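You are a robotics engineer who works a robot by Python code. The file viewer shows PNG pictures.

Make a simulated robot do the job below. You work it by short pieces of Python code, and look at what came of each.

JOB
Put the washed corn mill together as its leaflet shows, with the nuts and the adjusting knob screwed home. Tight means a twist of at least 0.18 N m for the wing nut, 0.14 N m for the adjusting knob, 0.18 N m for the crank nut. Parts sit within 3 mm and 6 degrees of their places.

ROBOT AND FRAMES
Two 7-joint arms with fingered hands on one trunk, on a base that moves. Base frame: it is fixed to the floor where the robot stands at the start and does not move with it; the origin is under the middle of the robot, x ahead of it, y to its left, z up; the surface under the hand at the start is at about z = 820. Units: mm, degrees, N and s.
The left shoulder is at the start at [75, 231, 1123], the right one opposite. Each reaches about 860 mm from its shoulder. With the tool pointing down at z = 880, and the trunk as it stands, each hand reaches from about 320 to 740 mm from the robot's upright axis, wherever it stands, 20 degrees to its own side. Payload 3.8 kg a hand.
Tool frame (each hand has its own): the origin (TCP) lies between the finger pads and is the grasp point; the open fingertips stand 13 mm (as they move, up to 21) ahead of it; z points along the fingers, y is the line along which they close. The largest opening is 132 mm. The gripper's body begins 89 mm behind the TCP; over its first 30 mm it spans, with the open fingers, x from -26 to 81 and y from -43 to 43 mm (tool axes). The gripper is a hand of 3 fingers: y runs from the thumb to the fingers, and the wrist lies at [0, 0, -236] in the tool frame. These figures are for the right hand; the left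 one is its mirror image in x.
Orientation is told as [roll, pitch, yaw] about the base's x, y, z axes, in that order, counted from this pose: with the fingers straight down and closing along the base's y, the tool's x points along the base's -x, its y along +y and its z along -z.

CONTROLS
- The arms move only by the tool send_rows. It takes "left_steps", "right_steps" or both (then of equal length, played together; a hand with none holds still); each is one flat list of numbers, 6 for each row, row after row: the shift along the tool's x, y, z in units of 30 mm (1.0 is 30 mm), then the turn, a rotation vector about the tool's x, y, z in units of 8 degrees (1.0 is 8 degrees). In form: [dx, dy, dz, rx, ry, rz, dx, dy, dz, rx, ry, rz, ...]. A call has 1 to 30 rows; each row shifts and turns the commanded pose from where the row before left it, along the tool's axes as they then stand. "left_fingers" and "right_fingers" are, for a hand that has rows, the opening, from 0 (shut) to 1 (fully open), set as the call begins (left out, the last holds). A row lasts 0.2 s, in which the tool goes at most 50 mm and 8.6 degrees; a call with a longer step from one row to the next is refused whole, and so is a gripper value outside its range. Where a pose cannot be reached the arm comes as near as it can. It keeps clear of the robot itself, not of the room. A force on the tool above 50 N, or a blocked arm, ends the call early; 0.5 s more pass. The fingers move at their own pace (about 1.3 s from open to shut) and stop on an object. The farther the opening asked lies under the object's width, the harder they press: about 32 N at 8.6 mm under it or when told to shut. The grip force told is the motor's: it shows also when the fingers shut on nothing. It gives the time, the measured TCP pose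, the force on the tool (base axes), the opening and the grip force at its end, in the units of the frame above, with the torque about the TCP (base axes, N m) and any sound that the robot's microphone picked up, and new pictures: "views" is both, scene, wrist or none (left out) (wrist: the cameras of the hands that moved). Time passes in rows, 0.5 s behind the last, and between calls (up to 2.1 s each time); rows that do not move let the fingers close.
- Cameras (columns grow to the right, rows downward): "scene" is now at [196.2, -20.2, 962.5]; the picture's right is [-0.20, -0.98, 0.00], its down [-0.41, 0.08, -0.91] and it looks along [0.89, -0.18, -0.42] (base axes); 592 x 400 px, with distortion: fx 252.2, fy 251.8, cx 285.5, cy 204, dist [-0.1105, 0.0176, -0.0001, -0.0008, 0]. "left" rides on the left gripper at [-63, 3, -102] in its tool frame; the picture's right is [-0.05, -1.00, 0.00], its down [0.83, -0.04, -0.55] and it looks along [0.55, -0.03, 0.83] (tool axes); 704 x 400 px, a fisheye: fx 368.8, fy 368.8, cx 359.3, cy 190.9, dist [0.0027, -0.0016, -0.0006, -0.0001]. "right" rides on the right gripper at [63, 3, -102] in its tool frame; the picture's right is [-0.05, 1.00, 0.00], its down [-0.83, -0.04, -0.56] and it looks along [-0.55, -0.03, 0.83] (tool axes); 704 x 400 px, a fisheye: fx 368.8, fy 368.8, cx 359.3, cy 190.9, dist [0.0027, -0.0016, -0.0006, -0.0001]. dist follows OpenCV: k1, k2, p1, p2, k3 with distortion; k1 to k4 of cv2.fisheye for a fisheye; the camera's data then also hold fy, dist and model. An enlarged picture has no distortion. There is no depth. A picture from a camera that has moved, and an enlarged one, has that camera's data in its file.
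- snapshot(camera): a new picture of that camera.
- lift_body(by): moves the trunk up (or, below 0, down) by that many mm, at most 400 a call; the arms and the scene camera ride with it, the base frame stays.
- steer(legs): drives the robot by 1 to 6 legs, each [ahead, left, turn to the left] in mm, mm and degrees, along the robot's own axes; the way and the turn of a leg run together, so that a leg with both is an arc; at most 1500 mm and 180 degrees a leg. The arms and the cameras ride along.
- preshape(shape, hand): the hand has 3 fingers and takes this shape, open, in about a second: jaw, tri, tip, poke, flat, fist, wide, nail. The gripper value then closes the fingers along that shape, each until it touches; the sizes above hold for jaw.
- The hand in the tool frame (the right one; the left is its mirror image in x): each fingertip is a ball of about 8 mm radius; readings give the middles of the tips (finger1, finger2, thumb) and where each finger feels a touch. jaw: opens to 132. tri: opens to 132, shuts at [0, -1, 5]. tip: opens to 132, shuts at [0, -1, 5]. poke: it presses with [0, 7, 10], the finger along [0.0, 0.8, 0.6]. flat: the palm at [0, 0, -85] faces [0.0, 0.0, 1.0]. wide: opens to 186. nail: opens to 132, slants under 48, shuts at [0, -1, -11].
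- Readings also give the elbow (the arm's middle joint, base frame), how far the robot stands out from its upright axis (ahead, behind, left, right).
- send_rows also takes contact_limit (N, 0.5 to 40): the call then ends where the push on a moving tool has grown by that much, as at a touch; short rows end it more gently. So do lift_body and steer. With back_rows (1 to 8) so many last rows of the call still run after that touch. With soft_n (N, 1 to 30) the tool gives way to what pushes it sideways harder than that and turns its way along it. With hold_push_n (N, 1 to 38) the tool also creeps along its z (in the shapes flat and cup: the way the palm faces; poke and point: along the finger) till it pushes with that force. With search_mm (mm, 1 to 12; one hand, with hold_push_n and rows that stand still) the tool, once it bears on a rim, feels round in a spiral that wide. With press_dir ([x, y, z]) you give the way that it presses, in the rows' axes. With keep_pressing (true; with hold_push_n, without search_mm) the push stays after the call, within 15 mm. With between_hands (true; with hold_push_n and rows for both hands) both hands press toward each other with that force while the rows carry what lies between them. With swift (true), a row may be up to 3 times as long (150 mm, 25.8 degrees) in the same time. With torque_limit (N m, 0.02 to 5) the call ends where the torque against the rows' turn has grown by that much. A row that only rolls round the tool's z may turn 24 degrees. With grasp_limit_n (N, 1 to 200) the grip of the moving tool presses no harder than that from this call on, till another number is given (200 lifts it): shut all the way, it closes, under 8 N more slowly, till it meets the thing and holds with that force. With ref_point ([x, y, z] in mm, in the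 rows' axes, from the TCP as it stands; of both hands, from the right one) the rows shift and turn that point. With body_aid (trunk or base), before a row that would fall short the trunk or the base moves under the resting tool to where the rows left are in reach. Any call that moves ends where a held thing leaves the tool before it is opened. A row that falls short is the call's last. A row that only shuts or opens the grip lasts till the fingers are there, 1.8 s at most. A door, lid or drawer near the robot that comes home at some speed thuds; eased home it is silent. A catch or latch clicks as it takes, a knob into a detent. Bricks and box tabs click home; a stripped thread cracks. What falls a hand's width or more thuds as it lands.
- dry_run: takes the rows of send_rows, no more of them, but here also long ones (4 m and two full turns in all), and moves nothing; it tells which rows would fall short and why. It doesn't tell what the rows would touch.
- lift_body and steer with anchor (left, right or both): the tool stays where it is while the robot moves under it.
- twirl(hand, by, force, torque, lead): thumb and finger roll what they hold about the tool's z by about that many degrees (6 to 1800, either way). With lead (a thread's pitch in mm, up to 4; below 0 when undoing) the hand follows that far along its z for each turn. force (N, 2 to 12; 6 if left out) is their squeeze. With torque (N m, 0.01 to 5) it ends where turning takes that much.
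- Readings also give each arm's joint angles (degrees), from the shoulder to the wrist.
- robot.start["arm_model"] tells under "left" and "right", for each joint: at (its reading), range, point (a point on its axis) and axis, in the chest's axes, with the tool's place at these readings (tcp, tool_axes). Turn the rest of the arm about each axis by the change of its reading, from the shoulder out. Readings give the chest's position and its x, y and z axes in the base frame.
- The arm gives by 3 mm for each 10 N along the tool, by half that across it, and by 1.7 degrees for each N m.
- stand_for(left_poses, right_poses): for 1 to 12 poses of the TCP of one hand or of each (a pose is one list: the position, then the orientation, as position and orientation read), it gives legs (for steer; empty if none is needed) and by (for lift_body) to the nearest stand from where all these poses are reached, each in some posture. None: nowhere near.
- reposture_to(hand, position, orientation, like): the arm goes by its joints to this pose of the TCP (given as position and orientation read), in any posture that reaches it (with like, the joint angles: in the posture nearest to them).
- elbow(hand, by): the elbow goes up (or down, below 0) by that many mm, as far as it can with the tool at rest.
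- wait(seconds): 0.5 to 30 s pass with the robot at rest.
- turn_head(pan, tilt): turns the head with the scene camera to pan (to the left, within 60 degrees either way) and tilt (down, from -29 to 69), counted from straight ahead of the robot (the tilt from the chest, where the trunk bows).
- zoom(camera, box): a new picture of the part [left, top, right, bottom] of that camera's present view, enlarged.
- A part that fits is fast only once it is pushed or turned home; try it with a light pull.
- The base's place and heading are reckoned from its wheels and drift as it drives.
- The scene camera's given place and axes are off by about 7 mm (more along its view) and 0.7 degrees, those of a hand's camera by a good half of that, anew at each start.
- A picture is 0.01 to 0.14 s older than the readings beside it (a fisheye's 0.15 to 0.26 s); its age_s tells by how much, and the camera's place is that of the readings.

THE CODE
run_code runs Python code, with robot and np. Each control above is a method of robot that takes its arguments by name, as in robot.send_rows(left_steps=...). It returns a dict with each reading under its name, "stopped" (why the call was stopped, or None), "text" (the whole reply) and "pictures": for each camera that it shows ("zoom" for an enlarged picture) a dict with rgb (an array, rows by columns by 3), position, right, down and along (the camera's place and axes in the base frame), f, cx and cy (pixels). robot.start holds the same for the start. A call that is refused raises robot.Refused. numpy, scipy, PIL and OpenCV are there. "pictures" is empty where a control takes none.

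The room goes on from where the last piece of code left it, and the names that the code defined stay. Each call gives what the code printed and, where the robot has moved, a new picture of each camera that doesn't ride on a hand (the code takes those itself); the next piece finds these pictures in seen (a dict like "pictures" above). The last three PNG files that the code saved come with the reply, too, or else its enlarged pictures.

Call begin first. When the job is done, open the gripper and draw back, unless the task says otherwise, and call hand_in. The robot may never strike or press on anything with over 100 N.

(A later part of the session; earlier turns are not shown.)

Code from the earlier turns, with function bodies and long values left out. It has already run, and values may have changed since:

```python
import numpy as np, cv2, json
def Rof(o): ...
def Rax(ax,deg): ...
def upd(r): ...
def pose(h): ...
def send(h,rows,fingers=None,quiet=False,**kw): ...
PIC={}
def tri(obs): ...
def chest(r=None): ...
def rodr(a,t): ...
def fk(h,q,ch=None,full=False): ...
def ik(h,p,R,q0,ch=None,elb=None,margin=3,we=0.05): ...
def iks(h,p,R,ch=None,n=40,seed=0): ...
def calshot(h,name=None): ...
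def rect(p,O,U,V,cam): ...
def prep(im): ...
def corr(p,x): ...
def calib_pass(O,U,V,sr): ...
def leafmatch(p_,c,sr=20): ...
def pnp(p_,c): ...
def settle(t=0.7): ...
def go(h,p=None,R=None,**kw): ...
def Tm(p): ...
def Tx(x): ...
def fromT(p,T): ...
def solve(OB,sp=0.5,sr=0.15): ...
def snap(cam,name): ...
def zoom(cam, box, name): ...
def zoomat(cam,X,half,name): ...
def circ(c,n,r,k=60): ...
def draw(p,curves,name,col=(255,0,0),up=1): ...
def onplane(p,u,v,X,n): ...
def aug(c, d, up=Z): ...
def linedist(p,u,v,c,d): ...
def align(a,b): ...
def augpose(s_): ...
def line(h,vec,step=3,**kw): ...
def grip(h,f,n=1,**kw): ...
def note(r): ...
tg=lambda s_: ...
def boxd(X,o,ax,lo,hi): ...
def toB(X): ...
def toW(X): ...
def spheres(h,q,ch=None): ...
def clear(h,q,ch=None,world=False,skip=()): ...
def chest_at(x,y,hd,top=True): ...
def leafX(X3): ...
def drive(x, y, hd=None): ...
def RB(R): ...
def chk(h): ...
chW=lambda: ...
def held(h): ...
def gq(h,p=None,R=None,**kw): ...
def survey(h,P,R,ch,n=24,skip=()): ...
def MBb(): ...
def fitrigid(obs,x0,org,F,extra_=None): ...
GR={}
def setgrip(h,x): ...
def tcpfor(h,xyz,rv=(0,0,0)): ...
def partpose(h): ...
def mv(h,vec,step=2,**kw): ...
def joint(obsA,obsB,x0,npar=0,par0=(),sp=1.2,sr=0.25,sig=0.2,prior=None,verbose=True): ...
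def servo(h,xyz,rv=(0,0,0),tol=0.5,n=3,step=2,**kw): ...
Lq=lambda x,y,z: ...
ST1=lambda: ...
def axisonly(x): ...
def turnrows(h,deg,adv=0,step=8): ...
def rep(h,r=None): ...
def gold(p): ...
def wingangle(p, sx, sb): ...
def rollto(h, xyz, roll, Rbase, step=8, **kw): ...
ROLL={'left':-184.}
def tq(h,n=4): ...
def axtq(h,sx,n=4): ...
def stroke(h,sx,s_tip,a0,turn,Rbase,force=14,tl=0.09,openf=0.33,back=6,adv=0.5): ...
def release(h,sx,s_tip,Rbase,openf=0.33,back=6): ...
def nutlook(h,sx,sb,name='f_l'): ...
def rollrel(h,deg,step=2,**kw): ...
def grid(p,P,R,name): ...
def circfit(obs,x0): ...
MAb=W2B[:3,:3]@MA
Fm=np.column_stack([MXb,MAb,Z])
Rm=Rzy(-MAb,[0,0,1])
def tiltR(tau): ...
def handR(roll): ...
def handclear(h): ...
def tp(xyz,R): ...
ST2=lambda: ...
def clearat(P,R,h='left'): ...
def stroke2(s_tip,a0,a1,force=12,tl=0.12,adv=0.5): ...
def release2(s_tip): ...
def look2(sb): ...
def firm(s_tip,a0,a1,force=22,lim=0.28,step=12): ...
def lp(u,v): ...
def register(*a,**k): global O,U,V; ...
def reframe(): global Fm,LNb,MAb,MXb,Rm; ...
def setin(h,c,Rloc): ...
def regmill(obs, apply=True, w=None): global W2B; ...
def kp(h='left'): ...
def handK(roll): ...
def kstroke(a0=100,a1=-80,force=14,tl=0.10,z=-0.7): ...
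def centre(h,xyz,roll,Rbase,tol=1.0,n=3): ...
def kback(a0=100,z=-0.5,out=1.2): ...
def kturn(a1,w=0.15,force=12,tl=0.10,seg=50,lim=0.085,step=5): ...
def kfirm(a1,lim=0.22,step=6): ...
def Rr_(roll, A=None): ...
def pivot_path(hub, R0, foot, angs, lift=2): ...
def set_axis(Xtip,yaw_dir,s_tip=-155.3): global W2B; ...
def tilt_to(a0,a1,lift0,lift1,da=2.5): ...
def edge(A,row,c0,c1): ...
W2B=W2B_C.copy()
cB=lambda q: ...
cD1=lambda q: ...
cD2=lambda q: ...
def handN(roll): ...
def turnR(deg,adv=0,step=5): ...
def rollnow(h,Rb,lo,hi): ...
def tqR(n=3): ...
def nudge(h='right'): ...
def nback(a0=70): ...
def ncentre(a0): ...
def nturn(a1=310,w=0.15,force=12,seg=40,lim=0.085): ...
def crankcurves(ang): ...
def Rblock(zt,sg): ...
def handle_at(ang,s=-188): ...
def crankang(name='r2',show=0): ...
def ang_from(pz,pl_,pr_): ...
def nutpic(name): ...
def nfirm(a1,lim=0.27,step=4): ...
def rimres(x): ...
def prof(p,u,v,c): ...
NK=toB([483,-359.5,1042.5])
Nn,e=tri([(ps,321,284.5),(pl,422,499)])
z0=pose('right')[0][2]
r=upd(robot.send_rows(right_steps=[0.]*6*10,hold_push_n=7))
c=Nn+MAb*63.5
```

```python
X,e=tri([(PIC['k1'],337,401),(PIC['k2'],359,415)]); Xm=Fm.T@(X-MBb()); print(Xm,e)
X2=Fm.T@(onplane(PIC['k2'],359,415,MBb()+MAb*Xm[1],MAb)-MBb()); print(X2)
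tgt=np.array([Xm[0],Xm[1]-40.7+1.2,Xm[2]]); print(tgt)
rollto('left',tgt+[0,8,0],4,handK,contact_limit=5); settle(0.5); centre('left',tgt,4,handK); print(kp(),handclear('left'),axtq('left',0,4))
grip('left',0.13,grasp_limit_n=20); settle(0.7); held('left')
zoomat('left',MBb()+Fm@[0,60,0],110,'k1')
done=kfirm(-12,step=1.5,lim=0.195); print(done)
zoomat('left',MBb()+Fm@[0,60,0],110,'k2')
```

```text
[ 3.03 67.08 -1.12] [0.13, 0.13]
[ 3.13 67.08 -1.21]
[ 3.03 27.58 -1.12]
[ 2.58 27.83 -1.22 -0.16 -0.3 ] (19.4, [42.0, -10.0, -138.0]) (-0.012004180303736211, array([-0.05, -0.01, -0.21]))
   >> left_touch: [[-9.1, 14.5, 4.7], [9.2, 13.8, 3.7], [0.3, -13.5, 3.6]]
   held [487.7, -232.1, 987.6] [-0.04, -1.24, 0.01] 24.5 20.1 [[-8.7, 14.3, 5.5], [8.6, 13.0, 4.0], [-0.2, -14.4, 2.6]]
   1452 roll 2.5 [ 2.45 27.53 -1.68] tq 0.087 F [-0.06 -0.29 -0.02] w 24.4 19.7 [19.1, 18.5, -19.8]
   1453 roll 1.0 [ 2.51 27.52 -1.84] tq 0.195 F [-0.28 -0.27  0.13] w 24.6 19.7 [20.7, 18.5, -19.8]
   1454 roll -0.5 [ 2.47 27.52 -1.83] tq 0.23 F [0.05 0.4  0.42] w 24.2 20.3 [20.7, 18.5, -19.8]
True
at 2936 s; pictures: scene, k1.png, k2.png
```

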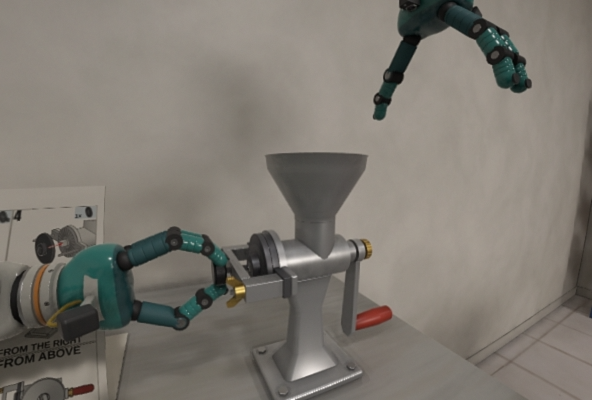

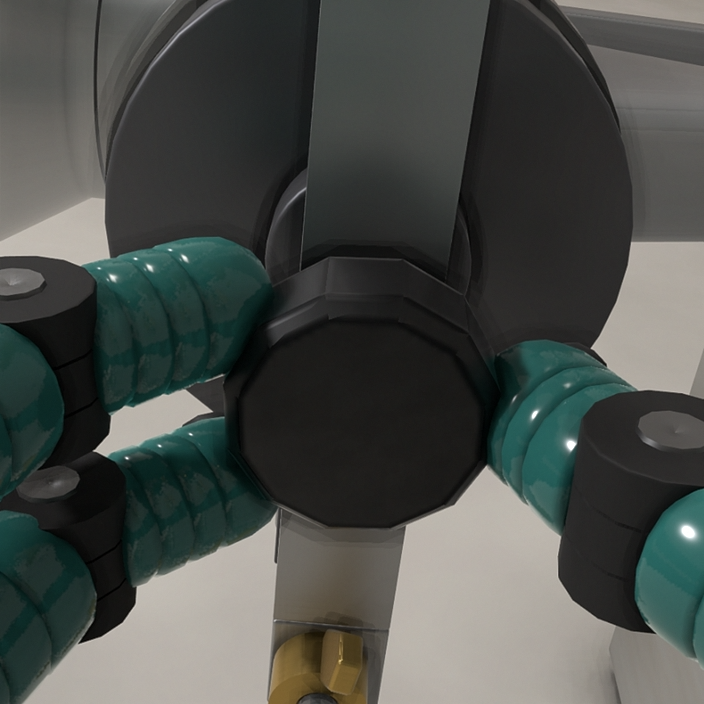

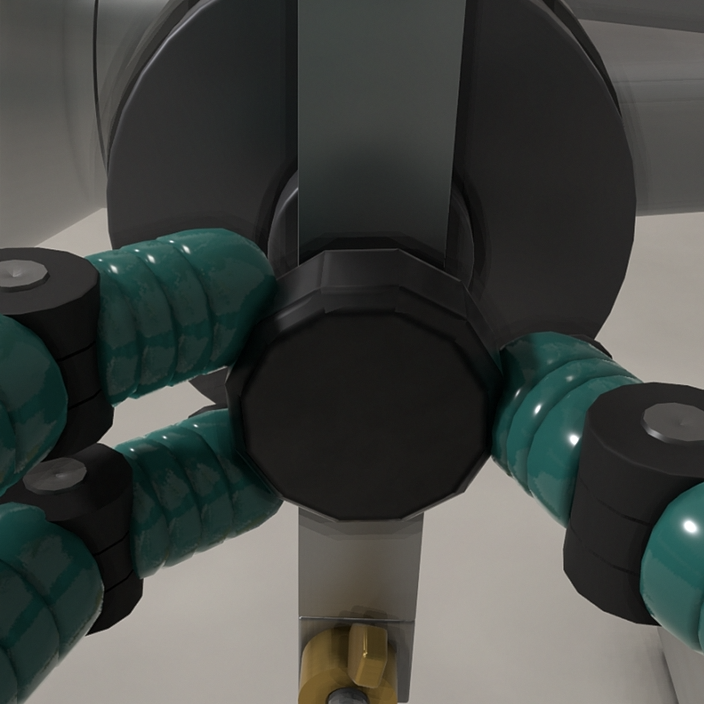

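```python
send('left',turnrows('left',-2.5,0,1.5),quiet=True); ROLL['left']+=2.5
grip('left',0.33); settle(0.7); nudge('left'); print(kp())
rollto('left',[1,60,0],0,handK,contact_limit=6); settle(); print(handclear('left'))
go('left',[390,-160,1035],handR(0),step=12,rot=6); chk('left')
go('left',[370,-70,1085],Rax([1,0,0],45)@handR(0),step=20,rot=5)
go('left',[350,90,1160],Rof([0,0,180]),step=20,rot=5); chk('left'); grip('left',1.0)
gq('right',[487,-330,1230],Rof([0,0,88]),step=12); chk('right')
snap('right','f_top'); zoomat('right',MBb()+Fm@[0,-60,0],190,'f_top')
gq('right',[340,-480,1180],Rof([0,0,88]),step=15); chk('right'); grip('right',1.0)
r=upd(robot.turn_head(pan=-20,tilt=14)); settle(3)
zoomat('scene',MBb()+Fm@[0,-70,-10],135,'f_s')
r=upd(robot.turn_head(pan=5,tilt=22)); settle(); zoomat('scene',lp(315,55),55,'f_leaf')
```

```text
[ 2.68 26.42 -2.07 -0.25 -0.2 ]
(21.2, [42.0, -10.0, -138.0])
  q [57.2, 61.7, -69.7, 111.4, 3.5, 31.0, 62.9] elbow [223.9, 314.1, 1106.2] clear (119.3, 'leaf', 'fore')
  q [149.2, 82.4, -119.9, 117.4, -53.0, 84.1, 139.0] elbow [134.8, 299.8, 1409.1] clear (288.8, 'leaf', 'wrist')
  q [120.0, 57.7, -79.6, 77.8, -63.4, 106.3, 52.9] elbow [285.4, -535.4, 1370.9] clear (270.7, 'mill', 'cam')
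  q [113.0, 96.6, -74.8, 116.9, -58.9, 104.2, 52.1] elbow [140.1, -683.8, 1327.6] clear (253.5, 'mill', 'wrist')
at 2971 s; pictures: scene, f_top.png, f_s.png, f_leaf.png
```

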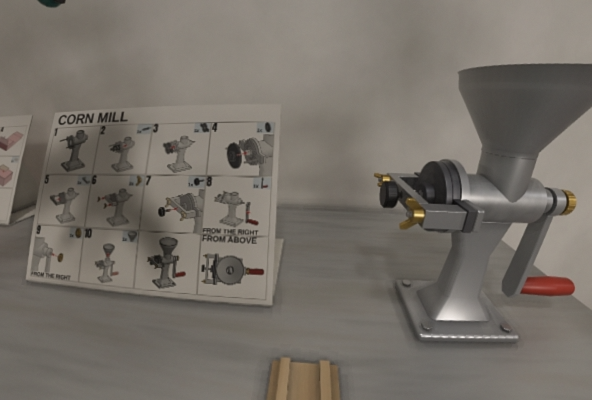

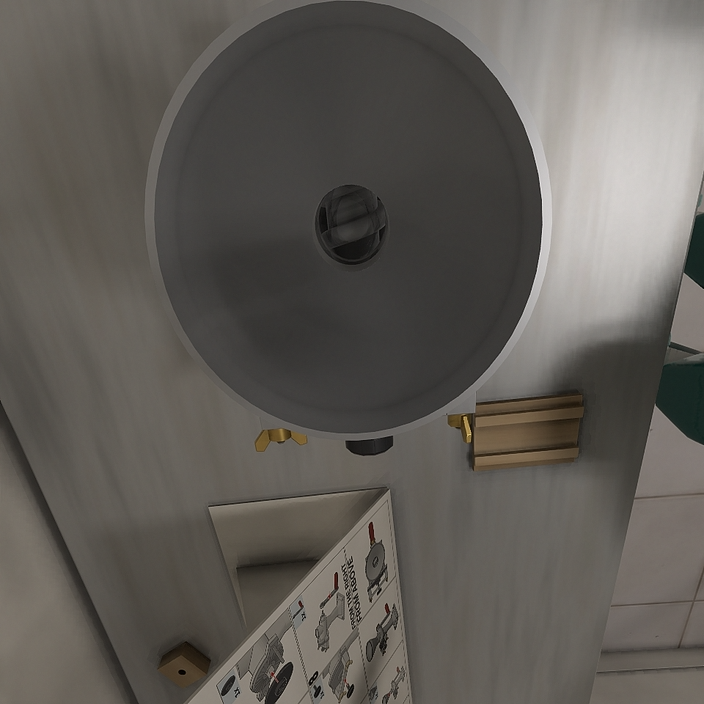

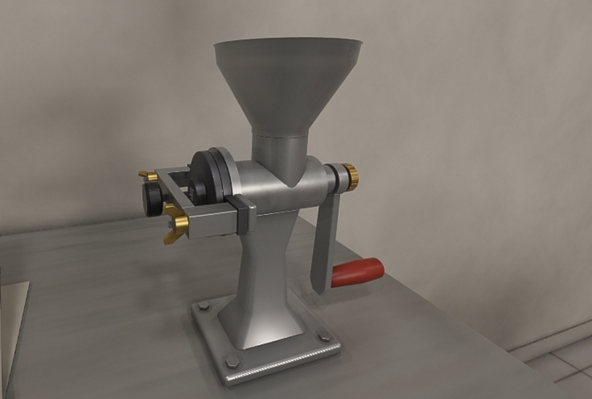

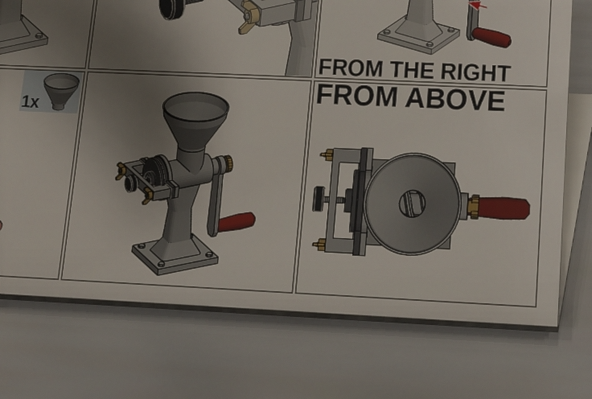

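Request:
hand_in()

```text
Handed in.
```

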